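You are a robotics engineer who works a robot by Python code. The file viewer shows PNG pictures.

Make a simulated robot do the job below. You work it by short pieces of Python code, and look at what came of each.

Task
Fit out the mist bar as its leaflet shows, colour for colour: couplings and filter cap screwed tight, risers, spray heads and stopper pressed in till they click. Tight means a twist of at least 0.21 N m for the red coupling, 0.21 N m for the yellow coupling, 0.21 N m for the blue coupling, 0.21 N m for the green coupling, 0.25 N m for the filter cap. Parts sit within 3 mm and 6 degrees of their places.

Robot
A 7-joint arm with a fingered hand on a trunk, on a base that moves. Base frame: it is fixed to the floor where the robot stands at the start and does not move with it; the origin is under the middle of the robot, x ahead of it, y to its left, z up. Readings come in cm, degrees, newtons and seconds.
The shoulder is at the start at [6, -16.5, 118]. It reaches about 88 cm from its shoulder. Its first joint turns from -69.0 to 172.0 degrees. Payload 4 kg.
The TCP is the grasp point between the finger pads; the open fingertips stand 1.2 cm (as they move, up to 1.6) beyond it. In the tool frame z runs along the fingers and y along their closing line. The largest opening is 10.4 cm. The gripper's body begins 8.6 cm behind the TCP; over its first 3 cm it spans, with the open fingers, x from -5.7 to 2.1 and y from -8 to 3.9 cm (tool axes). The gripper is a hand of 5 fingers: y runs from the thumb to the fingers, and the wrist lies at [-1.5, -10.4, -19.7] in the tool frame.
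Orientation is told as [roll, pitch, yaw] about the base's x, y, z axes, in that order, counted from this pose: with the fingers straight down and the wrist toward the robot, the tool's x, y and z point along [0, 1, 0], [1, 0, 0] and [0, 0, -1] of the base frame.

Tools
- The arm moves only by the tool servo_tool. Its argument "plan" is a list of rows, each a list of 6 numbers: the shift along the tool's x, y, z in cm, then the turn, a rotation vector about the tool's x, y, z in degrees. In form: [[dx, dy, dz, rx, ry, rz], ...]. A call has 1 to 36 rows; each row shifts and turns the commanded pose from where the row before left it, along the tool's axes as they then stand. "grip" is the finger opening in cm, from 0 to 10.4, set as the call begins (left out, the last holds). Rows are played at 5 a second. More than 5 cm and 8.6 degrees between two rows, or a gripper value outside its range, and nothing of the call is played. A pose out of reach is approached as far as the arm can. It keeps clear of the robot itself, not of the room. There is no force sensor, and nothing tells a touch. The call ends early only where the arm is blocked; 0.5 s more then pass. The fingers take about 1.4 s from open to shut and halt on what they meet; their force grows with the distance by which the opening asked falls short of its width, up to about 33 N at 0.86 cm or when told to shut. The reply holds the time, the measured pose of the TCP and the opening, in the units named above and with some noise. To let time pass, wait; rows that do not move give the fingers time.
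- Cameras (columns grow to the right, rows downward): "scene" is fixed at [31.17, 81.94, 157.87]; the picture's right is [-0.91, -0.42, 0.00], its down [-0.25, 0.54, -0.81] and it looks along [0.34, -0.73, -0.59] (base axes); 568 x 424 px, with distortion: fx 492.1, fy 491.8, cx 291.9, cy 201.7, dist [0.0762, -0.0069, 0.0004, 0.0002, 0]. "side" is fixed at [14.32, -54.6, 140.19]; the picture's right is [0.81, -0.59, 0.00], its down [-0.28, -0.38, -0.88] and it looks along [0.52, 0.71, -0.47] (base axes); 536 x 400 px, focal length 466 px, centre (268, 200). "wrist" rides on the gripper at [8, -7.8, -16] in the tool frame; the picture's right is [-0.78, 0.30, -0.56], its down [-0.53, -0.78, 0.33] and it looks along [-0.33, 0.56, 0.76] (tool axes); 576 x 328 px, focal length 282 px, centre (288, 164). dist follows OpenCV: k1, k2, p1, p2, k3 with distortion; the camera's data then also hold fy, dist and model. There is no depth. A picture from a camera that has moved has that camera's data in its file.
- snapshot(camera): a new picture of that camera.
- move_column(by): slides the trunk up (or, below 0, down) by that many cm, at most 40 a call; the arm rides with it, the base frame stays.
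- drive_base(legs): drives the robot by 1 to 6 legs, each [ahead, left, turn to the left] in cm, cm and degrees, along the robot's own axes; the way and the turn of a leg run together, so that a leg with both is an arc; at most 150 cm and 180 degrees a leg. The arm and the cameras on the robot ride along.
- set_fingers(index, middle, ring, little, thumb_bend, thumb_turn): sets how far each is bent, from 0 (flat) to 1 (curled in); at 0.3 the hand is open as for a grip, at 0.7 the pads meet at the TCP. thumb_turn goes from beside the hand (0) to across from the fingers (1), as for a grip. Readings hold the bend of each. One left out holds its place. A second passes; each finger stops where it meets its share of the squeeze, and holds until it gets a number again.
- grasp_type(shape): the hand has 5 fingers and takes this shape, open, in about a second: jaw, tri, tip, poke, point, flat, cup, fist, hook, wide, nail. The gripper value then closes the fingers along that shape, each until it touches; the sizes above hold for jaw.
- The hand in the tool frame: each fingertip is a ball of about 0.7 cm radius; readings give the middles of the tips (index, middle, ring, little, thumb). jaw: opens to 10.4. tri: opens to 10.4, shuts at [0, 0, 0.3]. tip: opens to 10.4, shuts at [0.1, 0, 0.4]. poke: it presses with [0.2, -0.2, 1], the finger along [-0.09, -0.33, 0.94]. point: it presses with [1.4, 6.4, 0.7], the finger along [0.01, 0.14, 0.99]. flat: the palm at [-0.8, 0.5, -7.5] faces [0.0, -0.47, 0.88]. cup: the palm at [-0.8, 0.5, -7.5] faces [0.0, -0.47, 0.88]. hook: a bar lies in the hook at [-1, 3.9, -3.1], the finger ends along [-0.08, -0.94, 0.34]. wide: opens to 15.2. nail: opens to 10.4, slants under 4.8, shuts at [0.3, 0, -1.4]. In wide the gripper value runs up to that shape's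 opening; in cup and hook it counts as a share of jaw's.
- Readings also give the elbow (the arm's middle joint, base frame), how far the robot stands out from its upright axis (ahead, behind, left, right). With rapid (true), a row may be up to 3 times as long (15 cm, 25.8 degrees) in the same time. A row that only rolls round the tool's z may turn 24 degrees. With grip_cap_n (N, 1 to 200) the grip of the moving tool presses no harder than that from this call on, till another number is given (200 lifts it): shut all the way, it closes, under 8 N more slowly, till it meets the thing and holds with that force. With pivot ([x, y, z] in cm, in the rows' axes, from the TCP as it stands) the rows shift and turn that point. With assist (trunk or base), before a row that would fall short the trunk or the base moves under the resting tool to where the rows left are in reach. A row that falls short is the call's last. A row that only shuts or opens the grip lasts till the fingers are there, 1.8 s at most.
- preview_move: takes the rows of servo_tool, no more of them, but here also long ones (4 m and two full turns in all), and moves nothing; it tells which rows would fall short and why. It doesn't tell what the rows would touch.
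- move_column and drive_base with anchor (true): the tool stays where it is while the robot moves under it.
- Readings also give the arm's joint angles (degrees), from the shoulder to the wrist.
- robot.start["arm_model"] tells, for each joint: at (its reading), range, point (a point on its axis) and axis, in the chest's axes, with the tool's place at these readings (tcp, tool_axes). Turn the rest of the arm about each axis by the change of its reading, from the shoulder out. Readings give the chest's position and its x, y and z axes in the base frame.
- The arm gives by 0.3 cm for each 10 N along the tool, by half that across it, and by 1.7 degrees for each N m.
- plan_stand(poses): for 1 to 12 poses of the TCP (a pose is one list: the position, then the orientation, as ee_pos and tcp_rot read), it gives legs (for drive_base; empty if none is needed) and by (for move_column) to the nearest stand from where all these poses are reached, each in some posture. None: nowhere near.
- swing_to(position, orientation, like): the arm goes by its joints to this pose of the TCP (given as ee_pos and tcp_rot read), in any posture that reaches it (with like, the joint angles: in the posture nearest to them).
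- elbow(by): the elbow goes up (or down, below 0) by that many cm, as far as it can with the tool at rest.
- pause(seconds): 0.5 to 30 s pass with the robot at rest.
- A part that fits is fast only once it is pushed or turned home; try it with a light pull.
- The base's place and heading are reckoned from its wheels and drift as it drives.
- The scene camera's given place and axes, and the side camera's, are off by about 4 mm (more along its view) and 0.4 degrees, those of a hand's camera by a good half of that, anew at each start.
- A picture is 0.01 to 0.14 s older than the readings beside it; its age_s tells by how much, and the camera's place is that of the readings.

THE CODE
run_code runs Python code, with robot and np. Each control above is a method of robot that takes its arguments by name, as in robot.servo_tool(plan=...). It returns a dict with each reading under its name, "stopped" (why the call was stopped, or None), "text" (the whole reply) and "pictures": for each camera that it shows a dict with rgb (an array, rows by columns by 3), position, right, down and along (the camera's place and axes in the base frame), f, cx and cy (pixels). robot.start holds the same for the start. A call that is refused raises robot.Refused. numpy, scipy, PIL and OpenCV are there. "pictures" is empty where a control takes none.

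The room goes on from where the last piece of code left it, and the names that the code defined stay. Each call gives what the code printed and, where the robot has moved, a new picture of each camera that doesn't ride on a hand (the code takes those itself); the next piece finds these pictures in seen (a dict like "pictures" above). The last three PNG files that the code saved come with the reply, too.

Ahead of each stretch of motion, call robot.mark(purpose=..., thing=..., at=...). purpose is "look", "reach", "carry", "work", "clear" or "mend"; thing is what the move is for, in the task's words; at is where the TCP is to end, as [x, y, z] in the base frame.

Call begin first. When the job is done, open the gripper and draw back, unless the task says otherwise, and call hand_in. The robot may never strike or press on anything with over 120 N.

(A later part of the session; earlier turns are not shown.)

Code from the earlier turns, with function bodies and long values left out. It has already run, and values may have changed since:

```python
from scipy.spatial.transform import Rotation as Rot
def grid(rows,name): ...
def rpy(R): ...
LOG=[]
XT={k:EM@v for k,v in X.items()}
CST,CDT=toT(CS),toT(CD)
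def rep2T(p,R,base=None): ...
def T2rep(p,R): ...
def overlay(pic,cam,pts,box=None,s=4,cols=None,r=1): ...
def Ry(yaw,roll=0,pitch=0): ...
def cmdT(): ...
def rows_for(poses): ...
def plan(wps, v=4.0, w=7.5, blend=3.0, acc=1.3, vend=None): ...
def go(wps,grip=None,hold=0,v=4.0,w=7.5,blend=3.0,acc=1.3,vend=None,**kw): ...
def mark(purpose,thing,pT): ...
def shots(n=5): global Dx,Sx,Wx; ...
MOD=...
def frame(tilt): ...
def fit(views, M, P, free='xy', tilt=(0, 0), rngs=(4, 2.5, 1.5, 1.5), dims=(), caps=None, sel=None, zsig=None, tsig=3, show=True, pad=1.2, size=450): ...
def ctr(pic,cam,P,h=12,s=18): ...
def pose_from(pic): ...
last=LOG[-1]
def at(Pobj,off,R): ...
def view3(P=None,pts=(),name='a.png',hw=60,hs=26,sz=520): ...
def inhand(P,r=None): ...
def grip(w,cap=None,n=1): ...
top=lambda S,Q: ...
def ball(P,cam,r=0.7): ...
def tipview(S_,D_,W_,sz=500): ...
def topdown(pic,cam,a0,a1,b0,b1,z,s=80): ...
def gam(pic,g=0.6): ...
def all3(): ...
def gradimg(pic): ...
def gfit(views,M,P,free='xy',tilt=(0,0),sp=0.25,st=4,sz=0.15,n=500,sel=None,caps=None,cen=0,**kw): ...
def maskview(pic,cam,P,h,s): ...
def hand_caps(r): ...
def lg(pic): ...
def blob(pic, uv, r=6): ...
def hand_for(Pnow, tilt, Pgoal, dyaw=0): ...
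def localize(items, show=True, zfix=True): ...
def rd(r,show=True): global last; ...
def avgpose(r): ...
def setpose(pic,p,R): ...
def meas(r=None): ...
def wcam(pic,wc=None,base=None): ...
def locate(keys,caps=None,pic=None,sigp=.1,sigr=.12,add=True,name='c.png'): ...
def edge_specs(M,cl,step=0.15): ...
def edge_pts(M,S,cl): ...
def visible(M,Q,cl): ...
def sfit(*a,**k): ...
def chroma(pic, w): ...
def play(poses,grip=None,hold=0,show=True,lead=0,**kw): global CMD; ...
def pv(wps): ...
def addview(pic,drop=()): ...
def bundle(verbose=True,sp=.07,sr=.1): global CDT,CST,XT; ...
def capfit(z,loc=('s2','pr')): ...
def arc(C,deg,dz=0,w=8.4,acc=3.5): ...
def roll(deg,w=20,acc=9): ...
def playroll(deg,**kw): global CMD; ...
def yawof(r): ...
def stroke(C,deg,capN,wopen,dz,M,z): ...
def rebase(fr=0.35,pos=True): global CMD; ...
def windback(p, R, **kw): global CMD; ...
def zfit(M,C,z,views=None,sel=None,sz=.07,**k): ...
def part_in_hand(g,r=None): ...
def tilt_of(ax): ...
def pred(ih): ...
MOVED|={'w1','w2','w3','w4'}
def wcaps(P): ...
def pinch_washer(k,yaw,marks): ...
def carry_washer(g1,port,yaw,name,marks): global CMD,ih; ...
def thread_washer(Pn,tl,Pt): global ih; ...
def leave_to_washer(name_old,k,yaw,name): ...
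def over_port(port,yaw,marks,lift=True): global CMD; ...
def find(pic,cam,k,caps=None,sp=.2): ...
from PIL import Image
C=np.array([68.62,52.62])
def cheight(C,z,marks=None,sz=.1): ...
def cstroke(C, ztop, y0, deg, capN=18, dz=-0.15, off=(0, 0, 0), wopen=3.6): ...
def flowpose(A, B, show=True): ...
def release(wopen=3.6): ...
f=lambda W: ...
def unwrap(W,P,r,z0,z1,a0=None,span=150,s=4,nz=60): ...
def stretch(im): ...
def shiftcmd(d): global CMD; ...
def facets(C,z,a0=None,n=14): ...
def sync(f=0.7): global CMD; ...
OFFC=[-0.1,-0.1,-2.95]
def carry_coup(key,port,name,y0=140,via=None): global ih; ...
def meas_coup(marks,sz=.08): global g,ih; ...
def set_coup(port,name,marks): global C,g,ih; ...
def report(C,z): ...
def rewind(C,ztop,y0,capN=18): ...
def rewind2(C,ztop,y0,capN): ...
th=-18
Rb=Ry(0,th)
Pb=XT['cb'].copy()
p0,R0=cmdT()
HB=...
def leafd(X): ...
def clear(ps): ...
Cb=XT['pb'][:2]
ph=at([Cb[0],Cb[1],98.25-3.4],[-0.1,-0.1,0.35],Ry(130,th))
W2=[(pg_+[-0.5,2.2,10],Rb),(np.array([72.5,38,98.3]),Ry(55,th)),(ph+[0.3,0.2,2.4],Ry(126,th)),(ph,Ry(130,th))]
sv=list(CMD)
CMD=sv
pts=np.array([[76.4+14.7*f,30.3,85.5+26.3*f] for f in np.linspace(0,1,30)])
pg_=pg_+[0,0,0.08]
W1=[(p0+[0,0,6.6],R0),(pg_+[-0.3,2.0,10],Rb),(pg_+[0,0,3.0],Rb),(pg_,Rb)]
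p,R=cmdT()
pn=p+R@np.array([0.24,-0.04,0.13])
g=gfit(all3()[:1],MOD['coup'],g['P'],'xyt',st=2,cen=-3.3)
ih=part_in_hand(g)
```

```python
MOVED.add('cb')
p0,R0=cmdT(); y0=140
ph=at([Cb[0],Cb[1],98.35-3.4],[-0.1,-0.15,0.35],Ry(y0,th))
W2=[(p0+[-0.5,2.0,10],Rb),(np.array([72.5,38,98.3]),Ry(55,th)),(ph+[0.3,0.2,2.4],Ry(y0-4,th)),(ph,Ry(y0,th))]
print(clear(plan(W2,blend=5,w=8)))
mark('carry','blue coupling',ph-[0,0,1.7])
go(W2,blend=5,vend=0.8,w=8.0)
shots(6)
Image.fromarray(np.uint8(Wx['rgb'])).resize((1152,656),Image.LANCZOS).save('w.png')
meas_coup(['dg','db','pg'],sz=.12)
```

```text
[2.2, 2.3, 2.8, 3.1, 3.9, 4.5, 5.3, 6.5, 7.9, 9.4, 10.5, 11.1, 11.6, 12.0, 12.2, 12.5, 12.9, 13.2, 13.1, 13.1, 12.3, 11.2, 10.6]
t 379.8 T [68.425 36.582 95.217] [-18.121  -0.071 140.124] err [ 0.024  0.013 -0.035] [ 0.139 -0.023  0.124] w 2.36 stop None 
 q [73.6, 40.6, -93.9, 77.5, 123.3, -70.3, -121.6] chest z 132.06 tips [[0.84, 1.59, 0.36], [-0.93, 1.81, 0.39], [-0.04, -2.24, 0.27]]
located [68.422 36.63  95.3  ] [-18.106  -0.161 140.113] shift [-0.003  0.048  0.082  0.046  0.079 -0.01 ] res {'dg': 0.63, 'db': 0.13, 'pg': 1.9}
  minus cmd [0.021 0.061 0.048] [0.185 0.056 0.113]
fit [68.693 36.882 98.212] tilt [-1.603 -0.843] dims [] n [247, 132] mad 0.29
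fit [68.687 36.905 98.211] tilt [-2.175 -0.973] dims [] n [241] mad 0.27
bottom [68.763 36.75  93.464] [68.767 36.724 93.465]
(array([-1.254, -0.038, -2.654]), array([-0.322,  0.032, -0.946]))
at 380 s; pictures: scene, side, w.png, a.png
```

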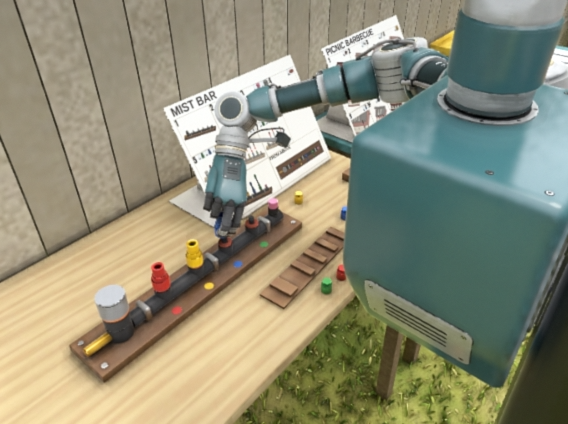

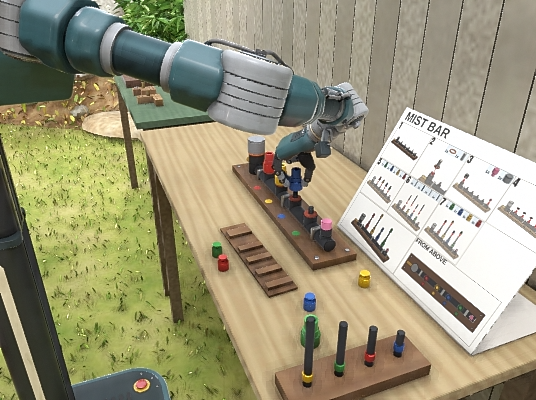

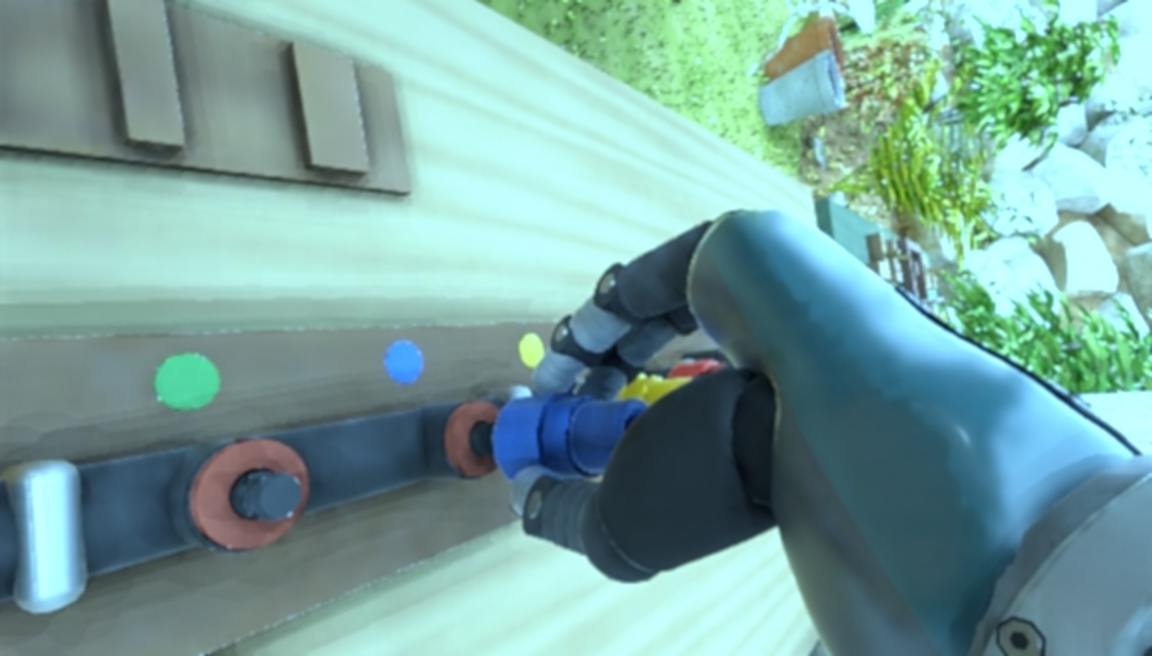

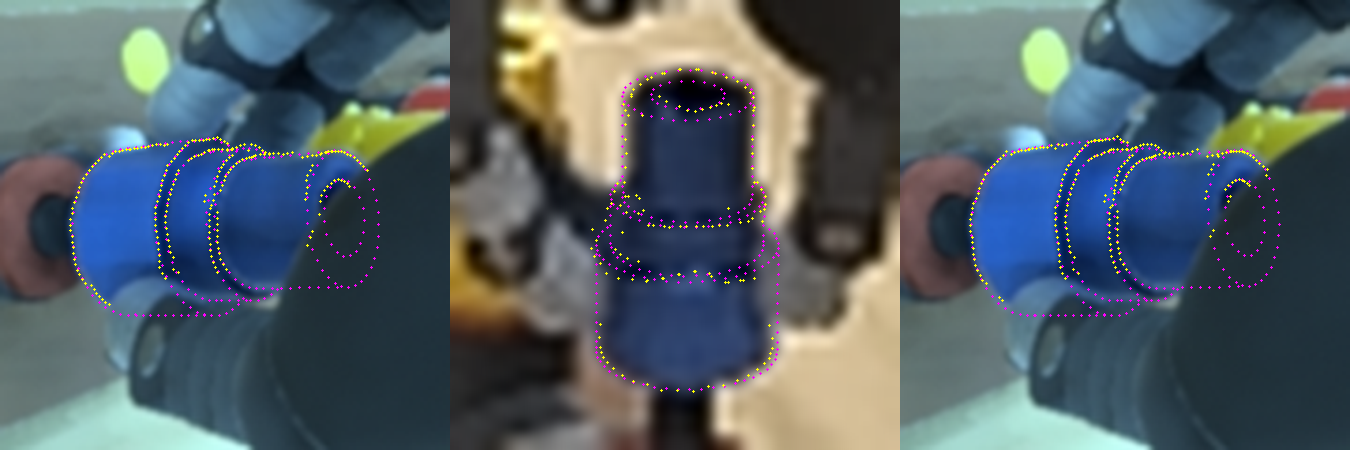

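```python
locate(['dg','db','dy'],name=None)
g2=gfit(all3(),MOD['coup'],g['P'],'xyzt',tilt=g['tilt'],st=1.5,sp=.1,sz=.1,cen=-3.3,zsig=.2)
print('bottom',g2['P']+frame(g2['tilt'])@[0,0,-4.75],inhand(g2['P']+frame(g2['tilt'])@[0,0,-3.4]))
gw=gfit(all3()[:1],[(0.51,0,0,-1.37),(1.41,0,-1.37,-1.85)],XT['pb'],'xy',sp=.08,caps=hand_caps(last)+[(g['P'],g['P']-[0,0,3.9],1.6)])
grid([g2['ims']+gw['ims']],'a.png')
```

```text
located [68.393 36.66  95.274] [-18.13   -0.092 140.084] shift [-0.032  0.077  0.057  0.02   0.01  -0.04 ] res {'dg': 0.15, 'db': 0.08, 'dy': 0.11}
  minus cmd [-0.008  0.091  0.022] [ 0.159 -0.013  0.084]
fit [68.651 36.864 98.233] tilt [-1.573 -1.066] dims [] n [241, 65, 129] mad 0.29
bottom [68.739 36.734 93.486] [-0.14  -0.175  0.508]
fit [68.597 36.626 92.8  ] tilt [0. 0.] dims [] n [135] mad 0.31
at 380 s; pictures: a.png
```

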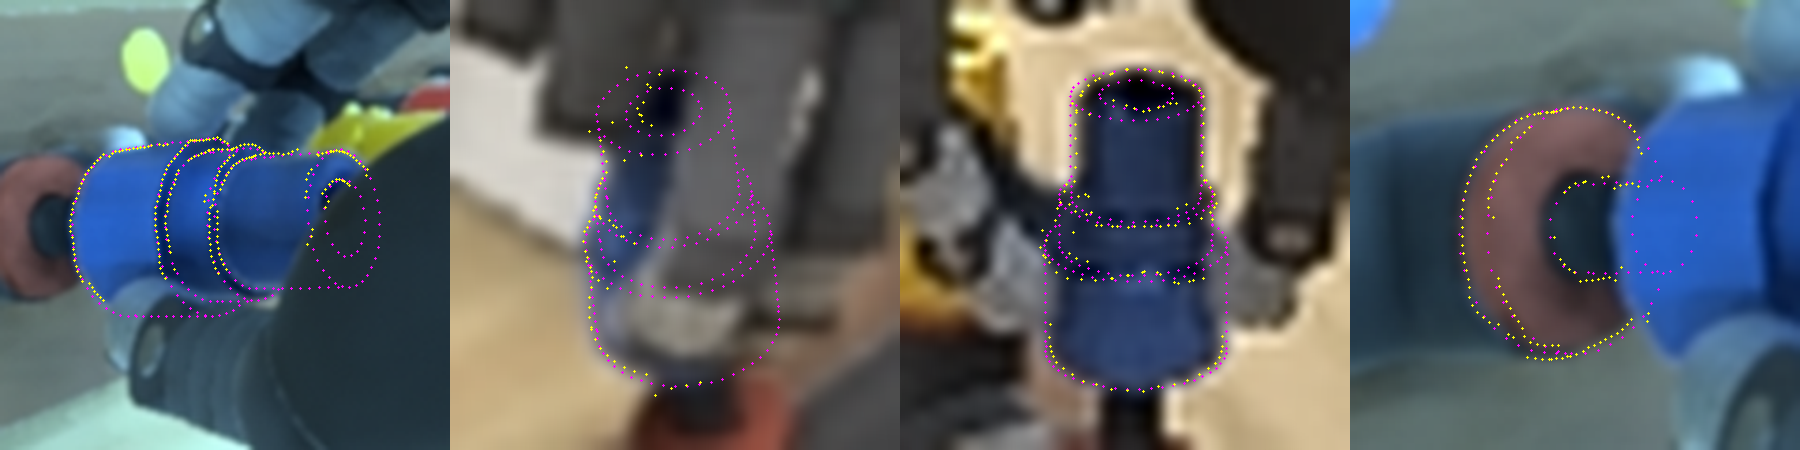

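```python
g=g2; XT['pb'][:2]=[68.63,36.63]
set_coup('pb','blue coupling',['dg','db','dy'])
pv([(p_,R_) for p_,R_ in arc(C,-195,0,w=30,acc=30)])
```

```text
t 381.4 T [68.277 36.346 93.584] [-18.953  -1.142 139.905] err [-0.041 -0.161  0.122] [-0.166 -0.798 -0.144] w 2.37 stop None 
 q [71.2, 40.1, -93.0, 75.2, 123.9, -70.2, -124.4] chest z 132.06 tips [[0.84, 1.59, 0.36], [-0.93, 1.81, 0.39], [-0.04, -2.24, 0.27]]
located [68.291 36.476 93.727] [-18.983  -1.173 139.874] shift [ 0.014  0.13   0.144  0.043  0.004 -0.031] res {'dg': 0.1, 'db': 0.35, 'dy': 0.59}
  minus cmd [-0.027 -0.031  0.266] [-0.123 -0.794 -0.175]
fit [68.612 36.777 96.7  ] tilt [-3.123  0.479] dims [] n [232, 139] mad 0.30
bottom [68.572 36.519 91.957]
(array([-1.381,  0.01 , -2.669]), array([-0.369,  0.049, -0.928]))
7 every row is in reach
at 381 s; pictures: scene, side, a.png
```

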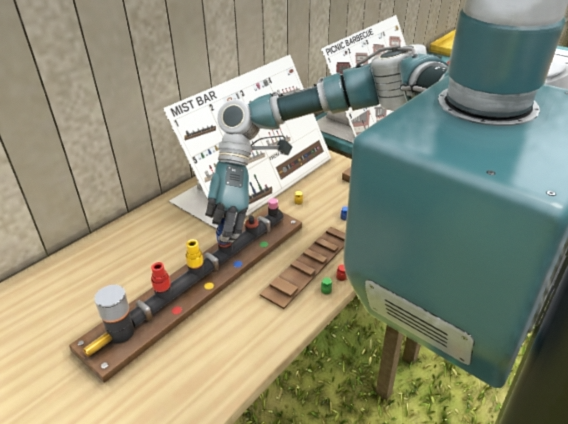

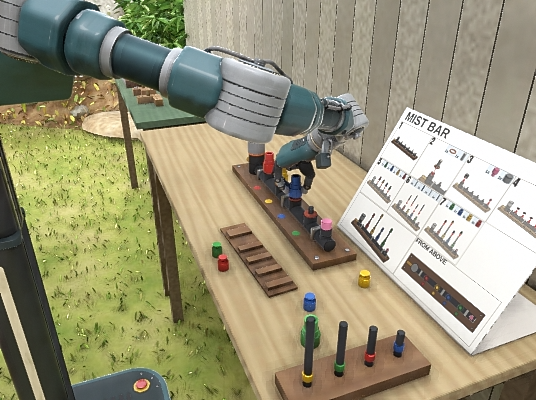

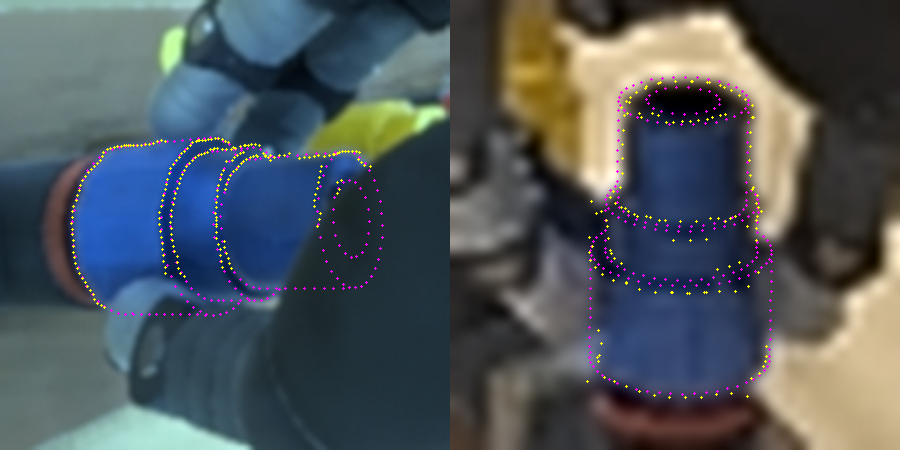

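```python
shots(12); locate(['dg','db','dy'],name=None)
for t_ in ((0,0),(-3,0.5)):
    g2=gfit(all3(),MOD['coup'],np.array([68.63,36.63,91.92])+frame(t_)@[0,0,4.75],'xyzt',tilt=t_,st=1.5,sp=.1,sz=.1,cen=-3.3,zsig=.15,size=380)
    print('bottom',g2['P']+frame(g2['tilt'])@[0,0,-4.75],inhand(g2['P']+frame(g2['tilt'])@[0,0,-3.4]))
g3=gfit(all3(),MOD['coup'],[68.63,36.63,96.66],'z',sz=.05,size=380)
grid([g2['ims'],g3['ims']],'a.png')
```

```text
located [68.291 36.475 93.728] [-18.983  -1.173 139.876] shift [ 0.014  0.13   0.144  0.043  0.004 -0.029] res {'dg': 0.1, 'db': 0.35, 'dy': 0.58}
  minus cmd [-0.027 -0.032  0.266] [-0.123 -0.794 -0.173]
fit [68.616 36.84  96.65 ] tilt [-3.359  0.52 ] dims [] n [232, 73, 139] mad 0.31
bottom [68.573 36.561 91.908] [-0.146 -0.128  0.547]
fit [68.616 36.84  96.649] tilt [-3.369  0.518] dims [] n [232, 73, 139] mad 0.31
bottom [68.573 36.561 91.908] [-0.146 -0.128  0.547]
fit [68.63  36.63  96.694] tilt [0. 0.] dims [] n [217, 67, 138] mad 0.36
at 381 s; pictures: a.png
```

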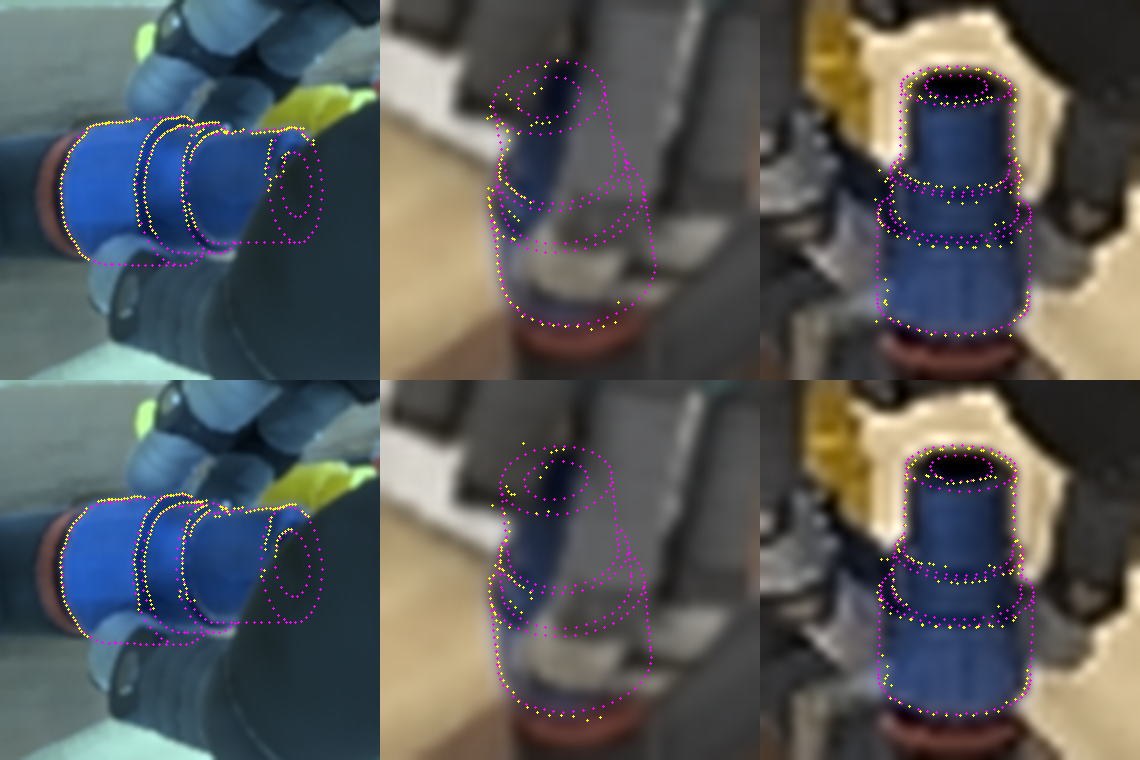

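```python
mark('work','blue coupling',cmdT()[0])
play(arc(C,-190,0.0),grip=0,grip_cap_n=14)
b1=report(C,96.55)
g2=gfit(all3(),MOD['coup'],[C[0],C[1],96.55],'xyzt',st=1.5,sp=.1,sz=.1,cen=-3.3,zsig=.15,size=400)
grid([g2['ims']],'a.png')
```

```text
t 386.7 T [69.064 36.641 93.564] [-18.088  -2.488 -50.047] err [ 0.105 -0.056  0.102] [-0.174 -0.77  -0.067] w 2.49 stop None 
 q [61.4, 19.8, -84.3, 86.7, 33.0, -115.5, 105.5] chest z 131.98 tips [[0.85, 1.6, 0.4], [-0.97, 1.77, 0.29], [0.19, -2.15, 0.31]]
top: all views [68.765 36.592 96.59 ]  fixed cams z 96.58
   thumb x 0.19  yaw lag -0.09
fit [68.704 36.534 96.588] tilt [ 1.688 -1.768] dims [] n [227, 103, 139] mad 0.27
at 387 s; pictures: scene, side, a.png
```

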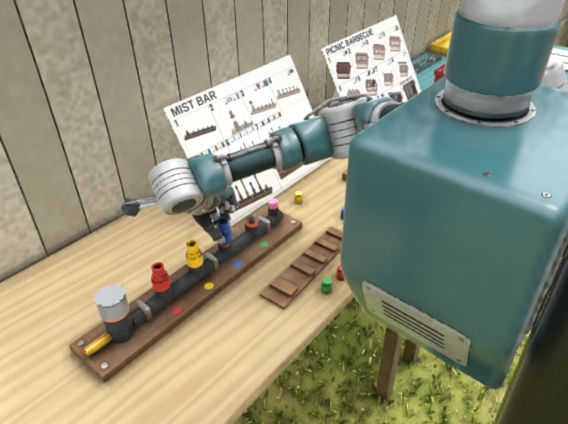

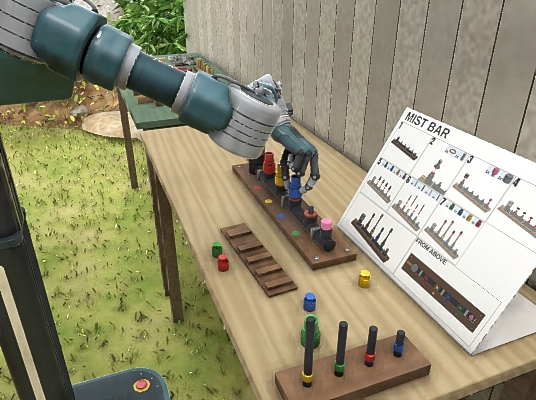

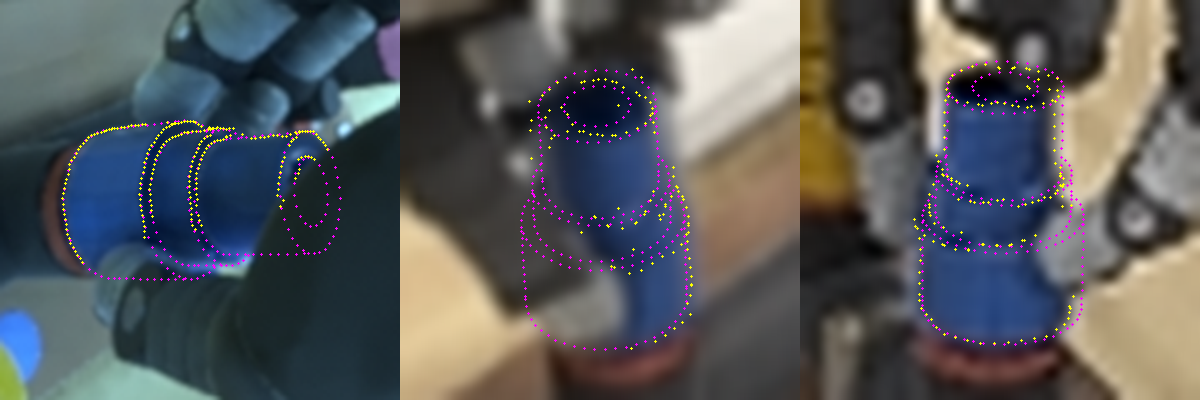

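```python
grip(3.8)
def sync(f=0.7,fr=0.42):
    global CMD
    p,R=rep2T(*avgpose(last)); pc,Rc=cmdT()
    rv=Rot.from_matrix(R@Rc.T).as_rotvec(); CMD=list(T2rep(pc+f*(p-pc),Rot.from_rotvec(rv*fr).as_matrix()@Rc))
sync(0.7,0.8)
shots(6); g2=gfit(all3(),MOD['coup'],[C[0],C[1],96.55],'xyzt',st=1.5,sp=.1,sz=.1,cen=-3.3,zsig=.15,size=400)
y1=185; R=Ry(y1); pf=at([C[0],C[1],96.55],[-0.12,-0.08,-3.0],R)
pre=plan([(pf,Ry(-32))],v=4,w=8.0,acc=2.5,vend=20)
deg=y1+32; n=int(np.ceil((deg-16-9)/22)); st=[16]+[(deg-25)/n]*n+[9]
poses=pre+[(pf,Ry(-32+x)) for x in np.cumsum(st)]
rows,end=rows_for(poses); rows=rows[:len(pre)]+[[0.,0.,0.,0.,0.,r[5]] for r in rows[len(pre):]]
print(np.round(rows,2))
grid([g2['ims']],'a.png')
```

```text
t 388.2 T [68.926 36.59  93.479] [-18.417  -2.274 -50.051] err [-0.033 -0.107  0.017] [-0.221 -0.381 -0.083] w 3.84 stop None 
 q [61.4, 19.8, -84.4, 86.5, 33.3, -115.5, 105.4] chest z 132.05 tips [[0.87, 2.55, 0.39], [-0.81, 2.64, 0.26], [0.11, -2.77, 0.31]]
fit [68.723 36.608 96.52 ] tilt [ 0.41  -1.581] dims [] n [283, 111, 160] mad 0.33
[[ -0.05  -0.02   0.    -0.1    2.37  -2.32]
 [ -0.11  -0.05   0.01  -0.22   5.42  -5.3 ]
 [ -0.1   -0.06  -0.    -0.22   5.42  -5.3 ]
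 [ -0.1   -0.07  -0.01  -0.22   5.42  -5.3 ]
 [  0.     0.     0.     0.     0.   -16.  ]
 [  0.     0.     0.     0.     0.   -21.33]
 [  0.     0.     0.     0.     0.   -21.33]
 [  0.     0.     0.     0.     0.   -21.33]
 [  0.     0.     0.     0.     0.   -21.33]
 [  0.     0.     0.     0.     0.   -21.33]
 [  0.     0.     0.     0.     0.   -21.33]
 [  0.     0.     0.     0.     0.   -21.33]
 [  0.     0.     0.     0.     0.   -21.33]
 [  0.     0.     0.     0.     0.   -21.33]
 [  0.     0.     0.     0.     0.    -9.  ]]
at 388 s; pictures: scene, side, a.png
```

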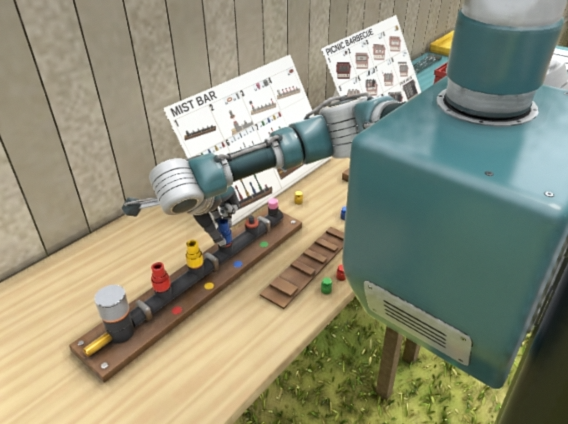

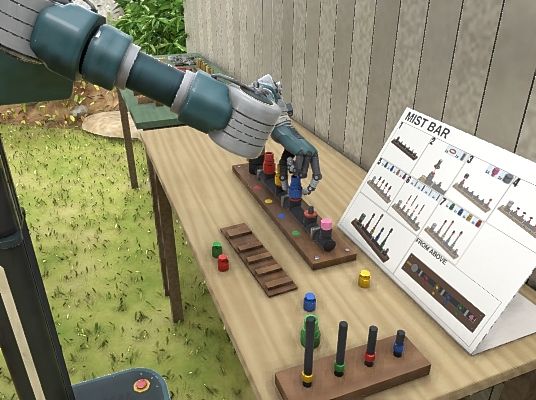

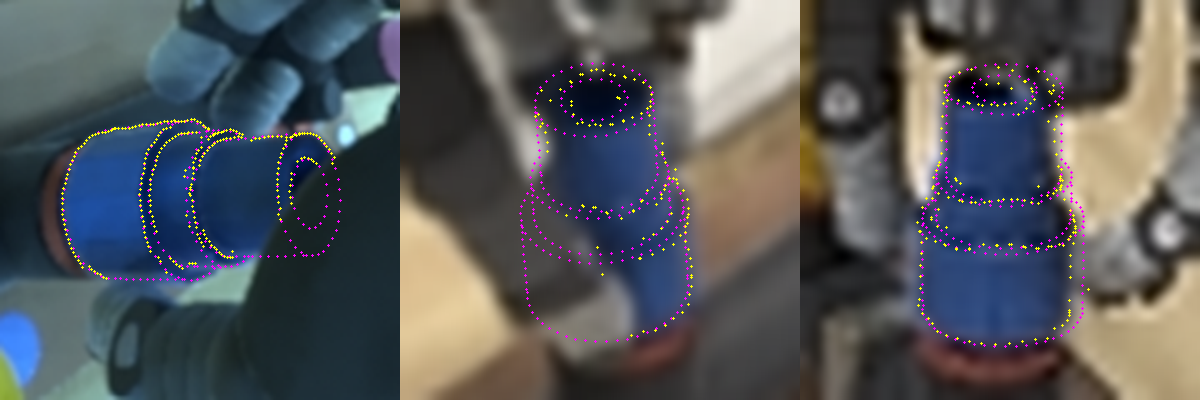

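```python
t_=robot.preview_move(plan=rows+[[0,0,0,0,0,24.]]*10)['text']; print(t_.split('fingertips')[0]); print(clear(poses))
assert 'every row' in t_
r=robot.servo_tool(plan=rows); CMD=list(end); rd(r); sync(0.5,0.3)
grip(0,18); play(arc(C,-238,-0.13))
b1=report(C,96.39)
rewind(C,96.39,185); play(arc(C,-238,-0.13))
b2=report(C,96.25)
grid([b1['ims'],b2['ims']],'a.png')
```

```text
every row is in reach

[8.6, 9.0, 9.4, 9.7, 9.9, 7.9, 7.1, 8.1, 9.2, 9.6, 9.2, 7.1, 5.9, 7.3, 7.6]
t 392.1 T [68.523 36.465 93.512] [  -0.459   -0.015 -175.075] err [-0.038 -0.039 -0.038] [ 0.456  0.055 -0.075] w 3.83 stop None 
 q [77.8, 17.7, -102.8, 56.5, 110.0, -100.5, -146.9] chest z 131.87 tips [[0.87, 2.55, 0.39], [-0.85, 2.54, 0.44], [0.11, -2.77, 0.31]]
t 393.8 T [68.549 36.45  93.501] [  -0.278    0.057 -175.229] err [ 0.007 -0.034 -0.03 ] [ 0.145 -0.05  -0.207] w 2.46 stop None 
 q [77.8, 17.7, -102.9, 56.5, 109.9, -100.5, -146.6] chest z 131.87 tips [[0.98, 1.56, 0.38], [-0.88, 1.78, 0.31], [0.0, -2.17, 0.34]]
t 400.4 T [68.923 36.657 93.418] [ -0.286   0.036 -53.109] err [0.122 0.025 0.017] [-0.057  0.143 -0.087] w 2.22 stop None 
 q [61.6, 28.9, -86.3, 99.7, 32.7, -105.2, 121.4] chest z 131.84 tips [[0.98, 1.56, 0.38], [-0.88, 1.78, 0.31], [0.0, -2.01, 0.22]]
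top: all views [68.802 36.576 96.33 ]  fixed cams z 96.41
   thumb x 0.0  yaw lag -0.09
t 401.9 T [68.808 36.821 93.515] [ -0.298   0.12  -52.946] err [0.007 0.189 0.114] [0.003 0.203 0.077] w 3.71 stop None 
 q [61.7, 28.9, -86.2, 99.7, 32.8, -105.1, 121.3] chest z 131.87 tips [[0.91, 2.5, 0.34], [-0.93, 2.55, 0.36], [0.03, -2.58, 0.28]]
t 405.4 T [68.591 36.39  93.426] [  -0.422   -0.195 -174.933] err [ 0.03  -0.114  0.036] [0.403 0.231 0.067] w 3.71 stop None 
 q [77.2, 17.6, -101.6, 56.0, 108.9, -101.4, -147.0] chest z 131.84 tips [[0.91, 2.5, 0.34], [-0.93, 2.55, 0.36], [0.03, -2.58, 0.28]]
t 406.5 T [68.689 36.42  93.413] [  -0.081   -0.082 -174.995] err [ 0.129 -0.083  0.023] [0.073 0.088 0.005] w 2.57 stop None 
 q [77.2, 17.5, -101.7, 55.8, 108.8, -101.4, -146.9] chest z 131.84 tips [[0.88, 1.71, 0.41], [-0.89, 1.7, 0.28], [0.14, -2.15, 0.12]]
t 413.3 T [68.915 36.628 93.387] [  0.073  -0.193 -53.338] err [ 0.141 -0.01   0.127] [-0.111 -0.174 -0.338] w 2.21 stop None 
 q [59.5, 28.9, -83.8, 99.9, 30.4, -105.9, 120.2] chest z 131.94 tips [[0.87, 1.55, 0.39], [-0.81, 1.85, 0.41], [-0.01, -2.04, 0.32]]
top: all views [68.718 36.558 96.306]  fixed cams z 96.31
   thumb x -0.01  yaw lag -0.34
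at 413 s; pictures: scene, side, a.png
```

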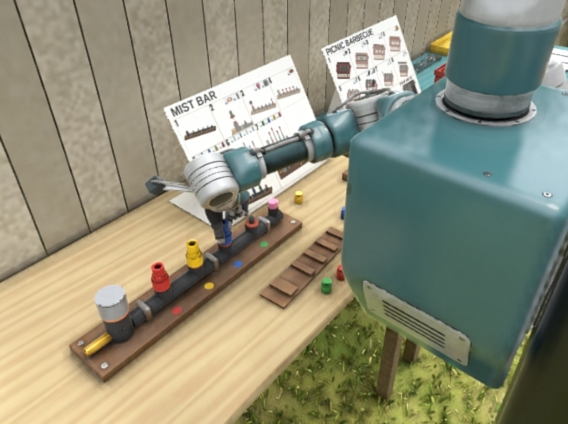

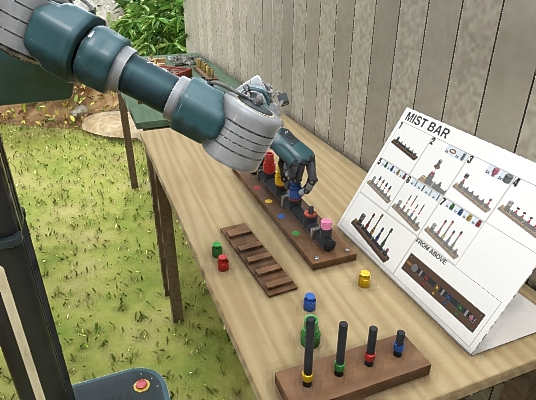

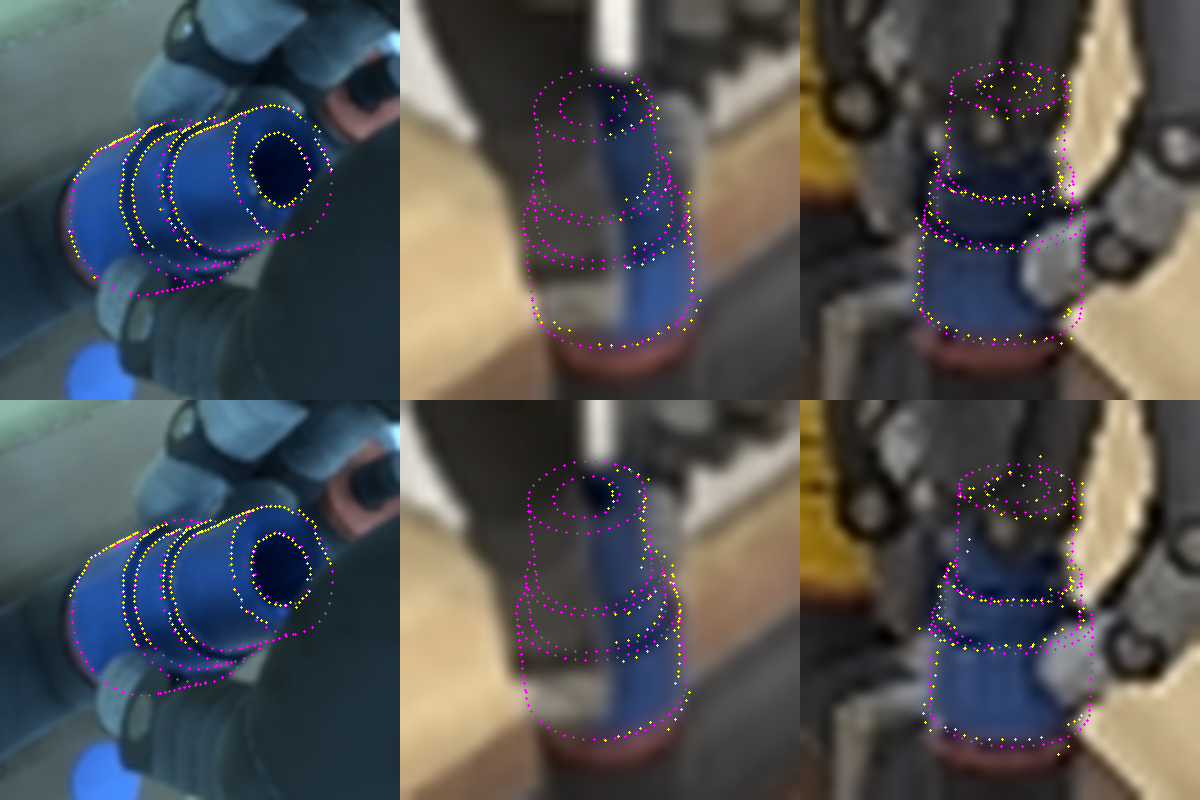

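```python
rewind(C,96.25,190); play(arc(C,-251,-0.14))
b1=report(C,96.12)
if last['fingertips'][4][0]>-0.35:
    rewind(C,96.11,190,22); a0=last; play(arc(C,-253,-0.1))
    b2=report(C,96.02)
grid([b1['ims'],b2['ims']],'a.png')
```

```text
t 414.8 T [68.763 36.56  93.412] [ -0.029  -0.076 -53.184] err [-0.011 -0.078  0.152] [-0.078 -0.022 -0.184] w 3.63 stop None 
 q [59.5, 28.9, -83.8, 99.7, 30.5, -105.9, 120.0] chest z 132.07 tips [[0.92, 2.52, 0.36], [-0.79, 2.39, 0.36], [0.0, -2.54, 0.25]]
t 418.3 T [68.542 36.442 93.311] [  -0.293   -0.062 -169.693] err [-0.03  -0.056  0.061] [0.278 0.113 0.307] w 3.63 stop None 
 q [77.7, 16.4, -103.7, 55.8, 107.9, -101.5, -151.2] chest z 132.23 tips [[0.92, 2.52, 0.36], [-0.79, 2.39, 0.36], [0.0, -2.54, 0.25]]
t 419.4 T [68.54  36.419 93.319] [  -0.083   -0.003 -169.919] err [-0.032 -0.079  0.069] [0.081 0.017 0.081] w 2.44 stop None 
 q [77.7, 16.3, -103.8, 55.7, 107.9, -101.6, -150.9] chest z 132.21 tips [[0.96, 1.64, 0.43], [-0.93, 1.91, 0.45], [0.01, -2.16, 0.27]]
t 426.2 T [68.906 36.63  93.325] [  0.213  -0.138 -61.205] err [0.132 0.012 0.215] [-0.017 -0.253 -0.205] w 2.11 stop None 
 q [59.7, 26.8, -83.4, 96.8, 32.9, -109.3, 126.4] chest z 131.94 tips [[0.96, 1.64, 0.43], [-0.93, 1.8, 0.44], [0.12, -2.1, 0.3]]
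top: all views [68.78  36.586 96.223]  fixed cams z 96.20
   thumb x 0.12  yaw lag -0.21
t 427.7 T [68.838 36.716 93.378] [  0.131  -0.038 -60.893] err [0.065 0.098 0.268] [ 0.031 -0.133  0.107] w 3.68 stop None 
 q [59.8, 26.7, -83.4, 96.8, 33.0, -109.3, 126.2] chest z 132.0 tips [[0.93, 2.48, 0.44], [-0.91, 2.65, 0.4], [-0.01, -2.63, 0.34]]
t 431.2 T [68.54  36.499 93.133] [  -0.315    0.027 -169.798] err [-0.032  0.001  0.023] [0.315 0.028 0.202] w 3.68 stop None 
 q [77.3, 16.6, -102.7, 56.2, 107.1, -101.8, -150.7] chest z 131.93 tips [[0.93, 2.48, 0.44], [-0.91, 2.65, 0.4], [-0.01, -2.63, 0.34]]
t 433.0 T [68.543 36.513 93.099] [  -0.061   -0.058 -169.939] err [-0.029  0.015 -0.011] [0.05  0.068 0.061] w 2.08 stop None 
 q [77.3, 16.7, -102.8, 56.4, 107.0, -101.8, -150.4] chest z 131.88 tips [[0.89, 1.58, 0.45], [-0.84, 1.72, 0.36], [-0.04, -2.16, 0.37]]
t 440.1 T [68.569 36.547 93.108] [ -0.27   -0.029 -62.337] err [-0.204 -0.066  0.098] [-0.15   0.227  0.663] w 1.97 stop None 
 q [57.8, 26.2, -81.2, 96.2, 31.6, -110.9, 125.7] chest z 131.9 tips [[0.92, 1.81, 0.4], [-1.17, 1.51, 0.22], [-0.27, -1.94, 0.21]]
top: all views [68.81  36.582 96.014]  fixed cams z 95.95
   thumb x -0.27  yaw lag 0.66
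at 440 s; pictures: scene, side, a.png
```

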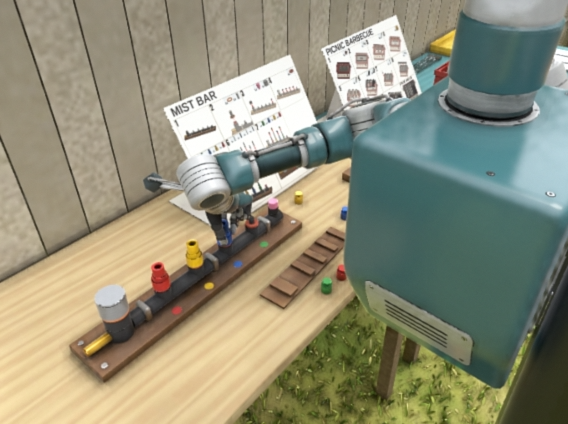

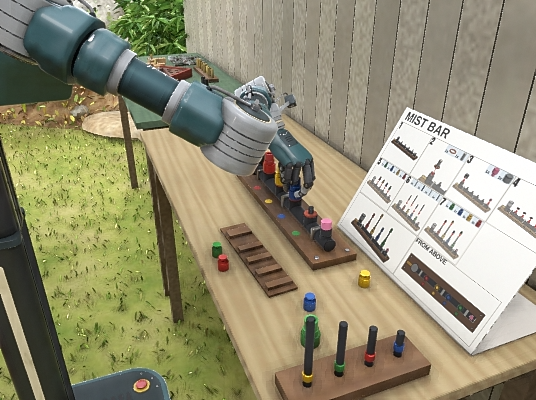

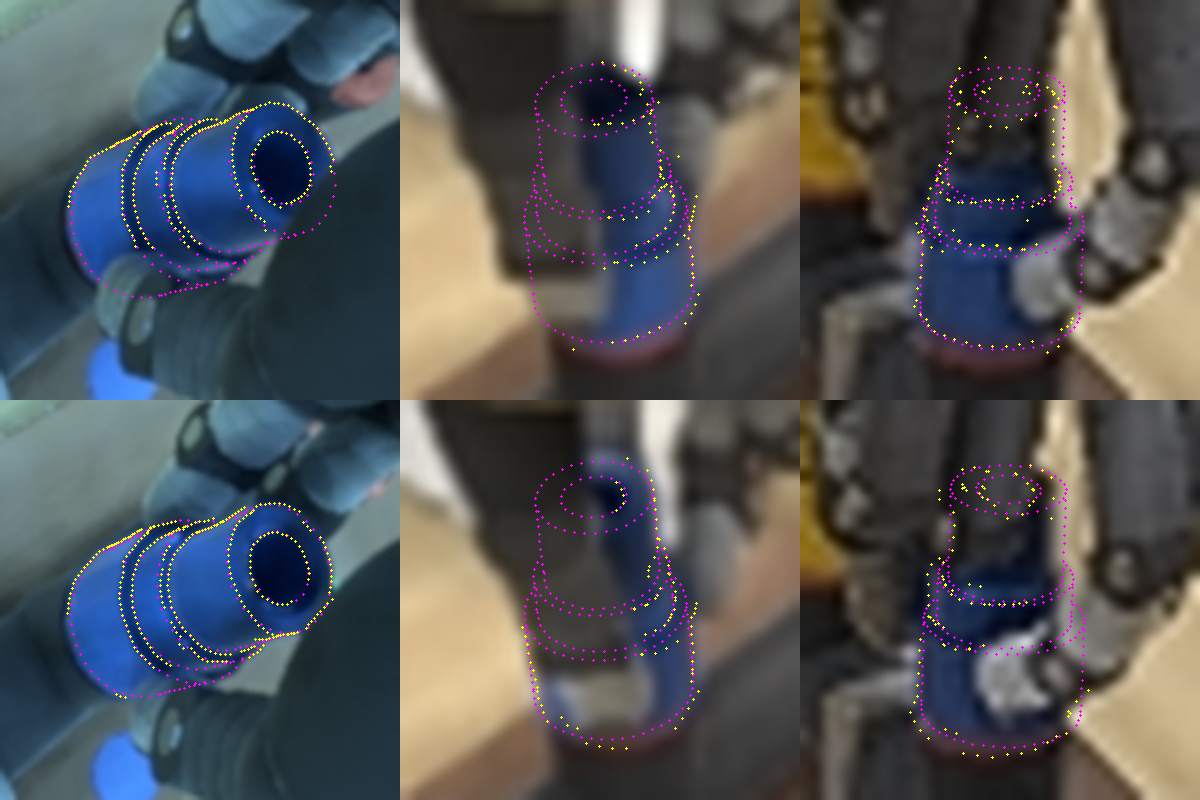

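```python
tq=release(3.8)
for r in LOG[-2:]: print(r['joint angles'],r['tcp_rot'],rpy(r['cam'][1]))
```

```text
t 442.2 T [68.739 36.662 93.185] [ -0.337   0.022 -63.147] err [-0.034  0.049  0.175] [-0.133  0.31  -0.147] w 3.81 stop None 
 q [57.8, 25.9, -80.9, 95.7, 31.8, -111.1, 126.1] chest z 131.95 tips [[0.79, 2.59, 0.37], [-0.91, 2.62, 0.42], [0.03, -2.68, 0.35]]
flow: shift [0.176 0.164 0.049] turn [-0.023 -0.145 -0.697] n 377 mad 0.50
==> spring back readings 0.81 deg, pictures 0.70 deg -> 0.41 N m
[57.8, 26.2, -81.2, 96.2, 31.6, -110.9, 125.7] [-0.3, -0.1, -77.0] [ -0.24    0.042 -76.994]
[57.8, 25.9, -80.9, 95.7, 31.8, -111.1, 126.1] [-0.4, 0.0, -77.8] [ -0.274   0.043 -77.815]
at 442 s; pictures: scene, side
```

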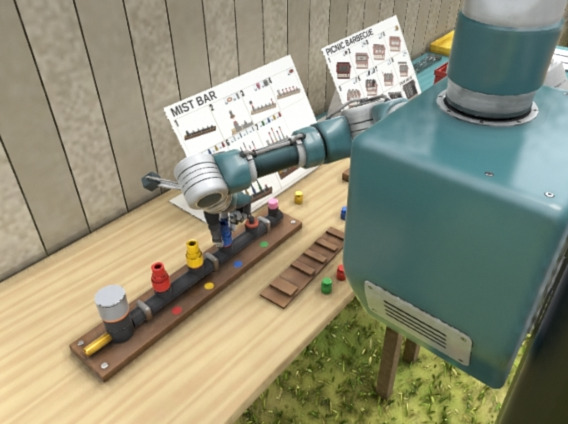

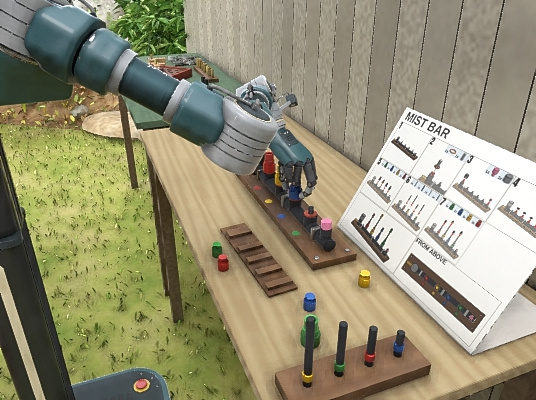

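```python
XT['Cb']=np.array([68.63,36.63,96.01]); sync()
yp=-5
pg_=at(XT['cg'],OFFC,Ry(yp)); p0,R0=cmdT()
W1=[(p0+[0,0,6.6],R0),(pg_+[0,1,9.5],Ry(yp)),(pg_,Ry(yp))]
Cg=XT['pg'][:2]
pv(W1+[(pg_+[0,0.5,10],Ry(yp))]+[(at([*Cg,98],OFFC,Ry(140)),Ry(140))]+[(at([*Cg,96.3],OFFC,Ry(y)),Ry(y)) for y in (50,-62)])
print(clear(plan(W1,blend=5)))
print(clear([(at([*Cg,96.0],OFFC,Ry(y)),Ry(y)) for y in range(-65,195,15)]))
t_=robot.preview_move(plan=rows_for(plan(W1,blend=5))[0])['text']; assert 'every row' in t_
mark('reach','green coupling',pg_)
go(W1,grip=4.2,blend=5,vend=0.7)
shots(6)
g=gfit([all3()[0]],MOD['coup'],XT['cg'],'xy',sp=.25); print('in hand',inhand(g['P']))
Image.fromarray(np.uint8(Wx['rgb'])).resize((1152,656),Image.LANCZOS).save('w.png')
grid([g['ims']],'a.png')
```

```text
18 every row is in reach

[9.3, 10.2, 11.5, 12.2, 13.0, 13.9, 14.8, 15.8, 16.8, 17.9, 19.0, 20.2, 20.6, 19.9, 18.4, 17.7, 17.4]
[8.2, 7.6, 7.4, 7.4, 7.7, 7.1, 6.2, 5.6, 5.5, 5.9, 7.0, 7.7, 8.0, 7.2, 5.8, 5.1, 4.9, 5.3]
t 446.0 T [54.848  0.304 87.021] [-0.052  0.078 -5.021] err [-0.043  0.08  -0.025] [-0.045  0.082 -0.021] w 4.09 stop None 
 q [60.0, 90.4, -108.2, 102.0, 18.9, -15.5, 75.1] chest z 132.0 tips [[0.81, 2.72, 0.45], [-0.91, 2.85, 0.45], [-0.01, -2.91, 0.26]]
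fit [54.771  0.3   89.996] tilt [0. 0.] dims [] n [382] mad 0.32
in hand [-0.014 -0.08  -2.975]
at 446 s; pictures: scene, side, w.png, a.png
```

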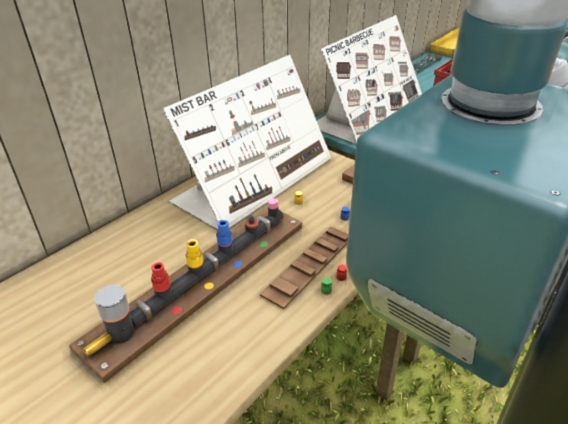

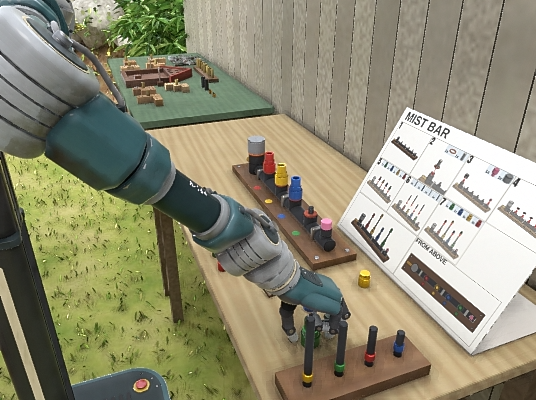

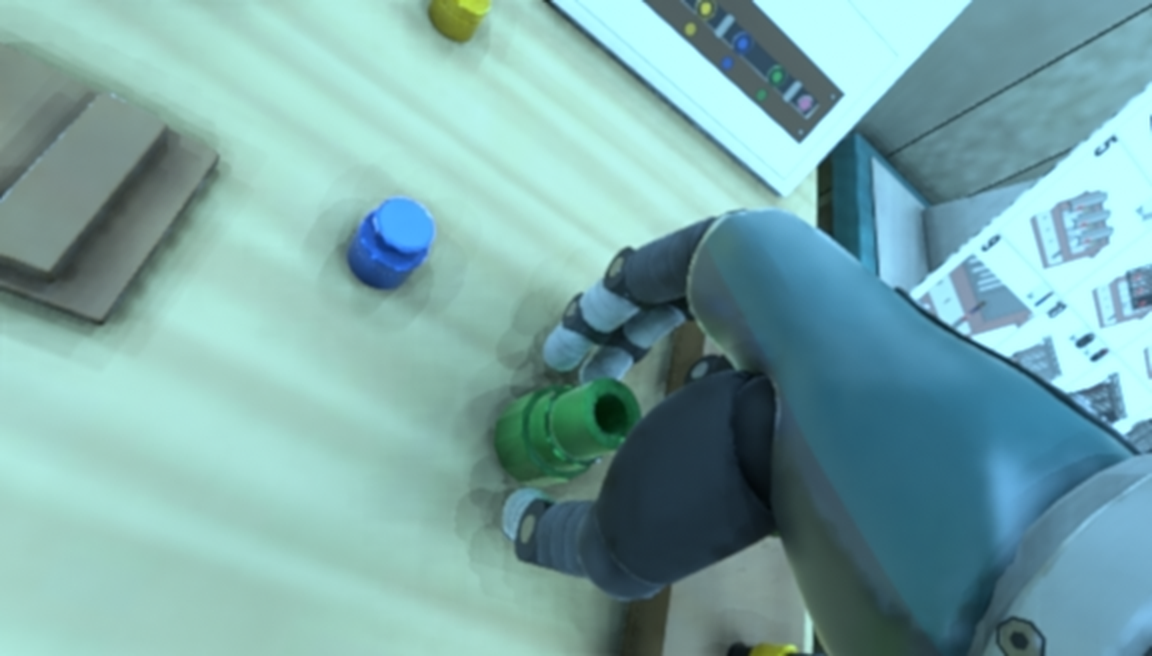

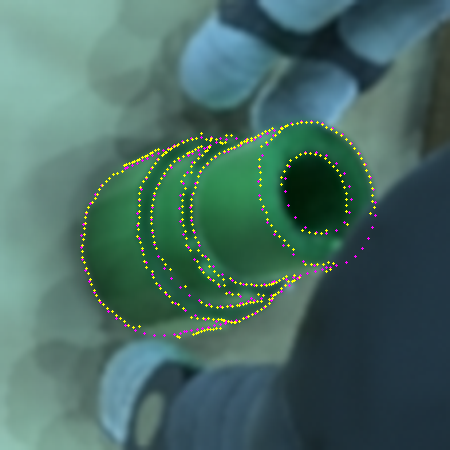

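```python
grip(0,10)
carry_coup('cg','pg','green coupling',y0=140)
```

```text
t 447.5 T [54.832  0.272 87.041] [-0.09   0.077 -5.098] err [-0.058  0.048 -0.005] [-0.083  0.085 -0.098] w 2.45 stop None 
 q [60.0, 90.5, -108.1, 102.0, 18.9, -15.6, 75.1] chest z 132.0 tips [[0.85, 1.75, 0.49], [-0.73, 1.86, 0.47], [0.03, -2.1, 0.3]]
fit [54.725  0.258 89.995] tilt [ 0.216 -1.304] dims [] n [288] mad 0.29
(array([-0.028, -0.11 , -2.954]), array([-0.007, -0.024, -1.   ]))
t 452.9 T [68.497 28.497 95.251] [  0.132  -0.111 139.569] err [-0.027 -0.092 -0.045] [-0.029  0.17  -0.431] w 2.43 stop None 
 q [70.8, 37.3, -85.8, 64.3, 113.1, -92.1, -115.4] chest z 132.26 tips [[0.85, 1.75, 0.49], [-0.73, 1.86, 0.47], [0.03, -2.1, 0.3]]
at 453 s; pictures: scene, side, w.png
```

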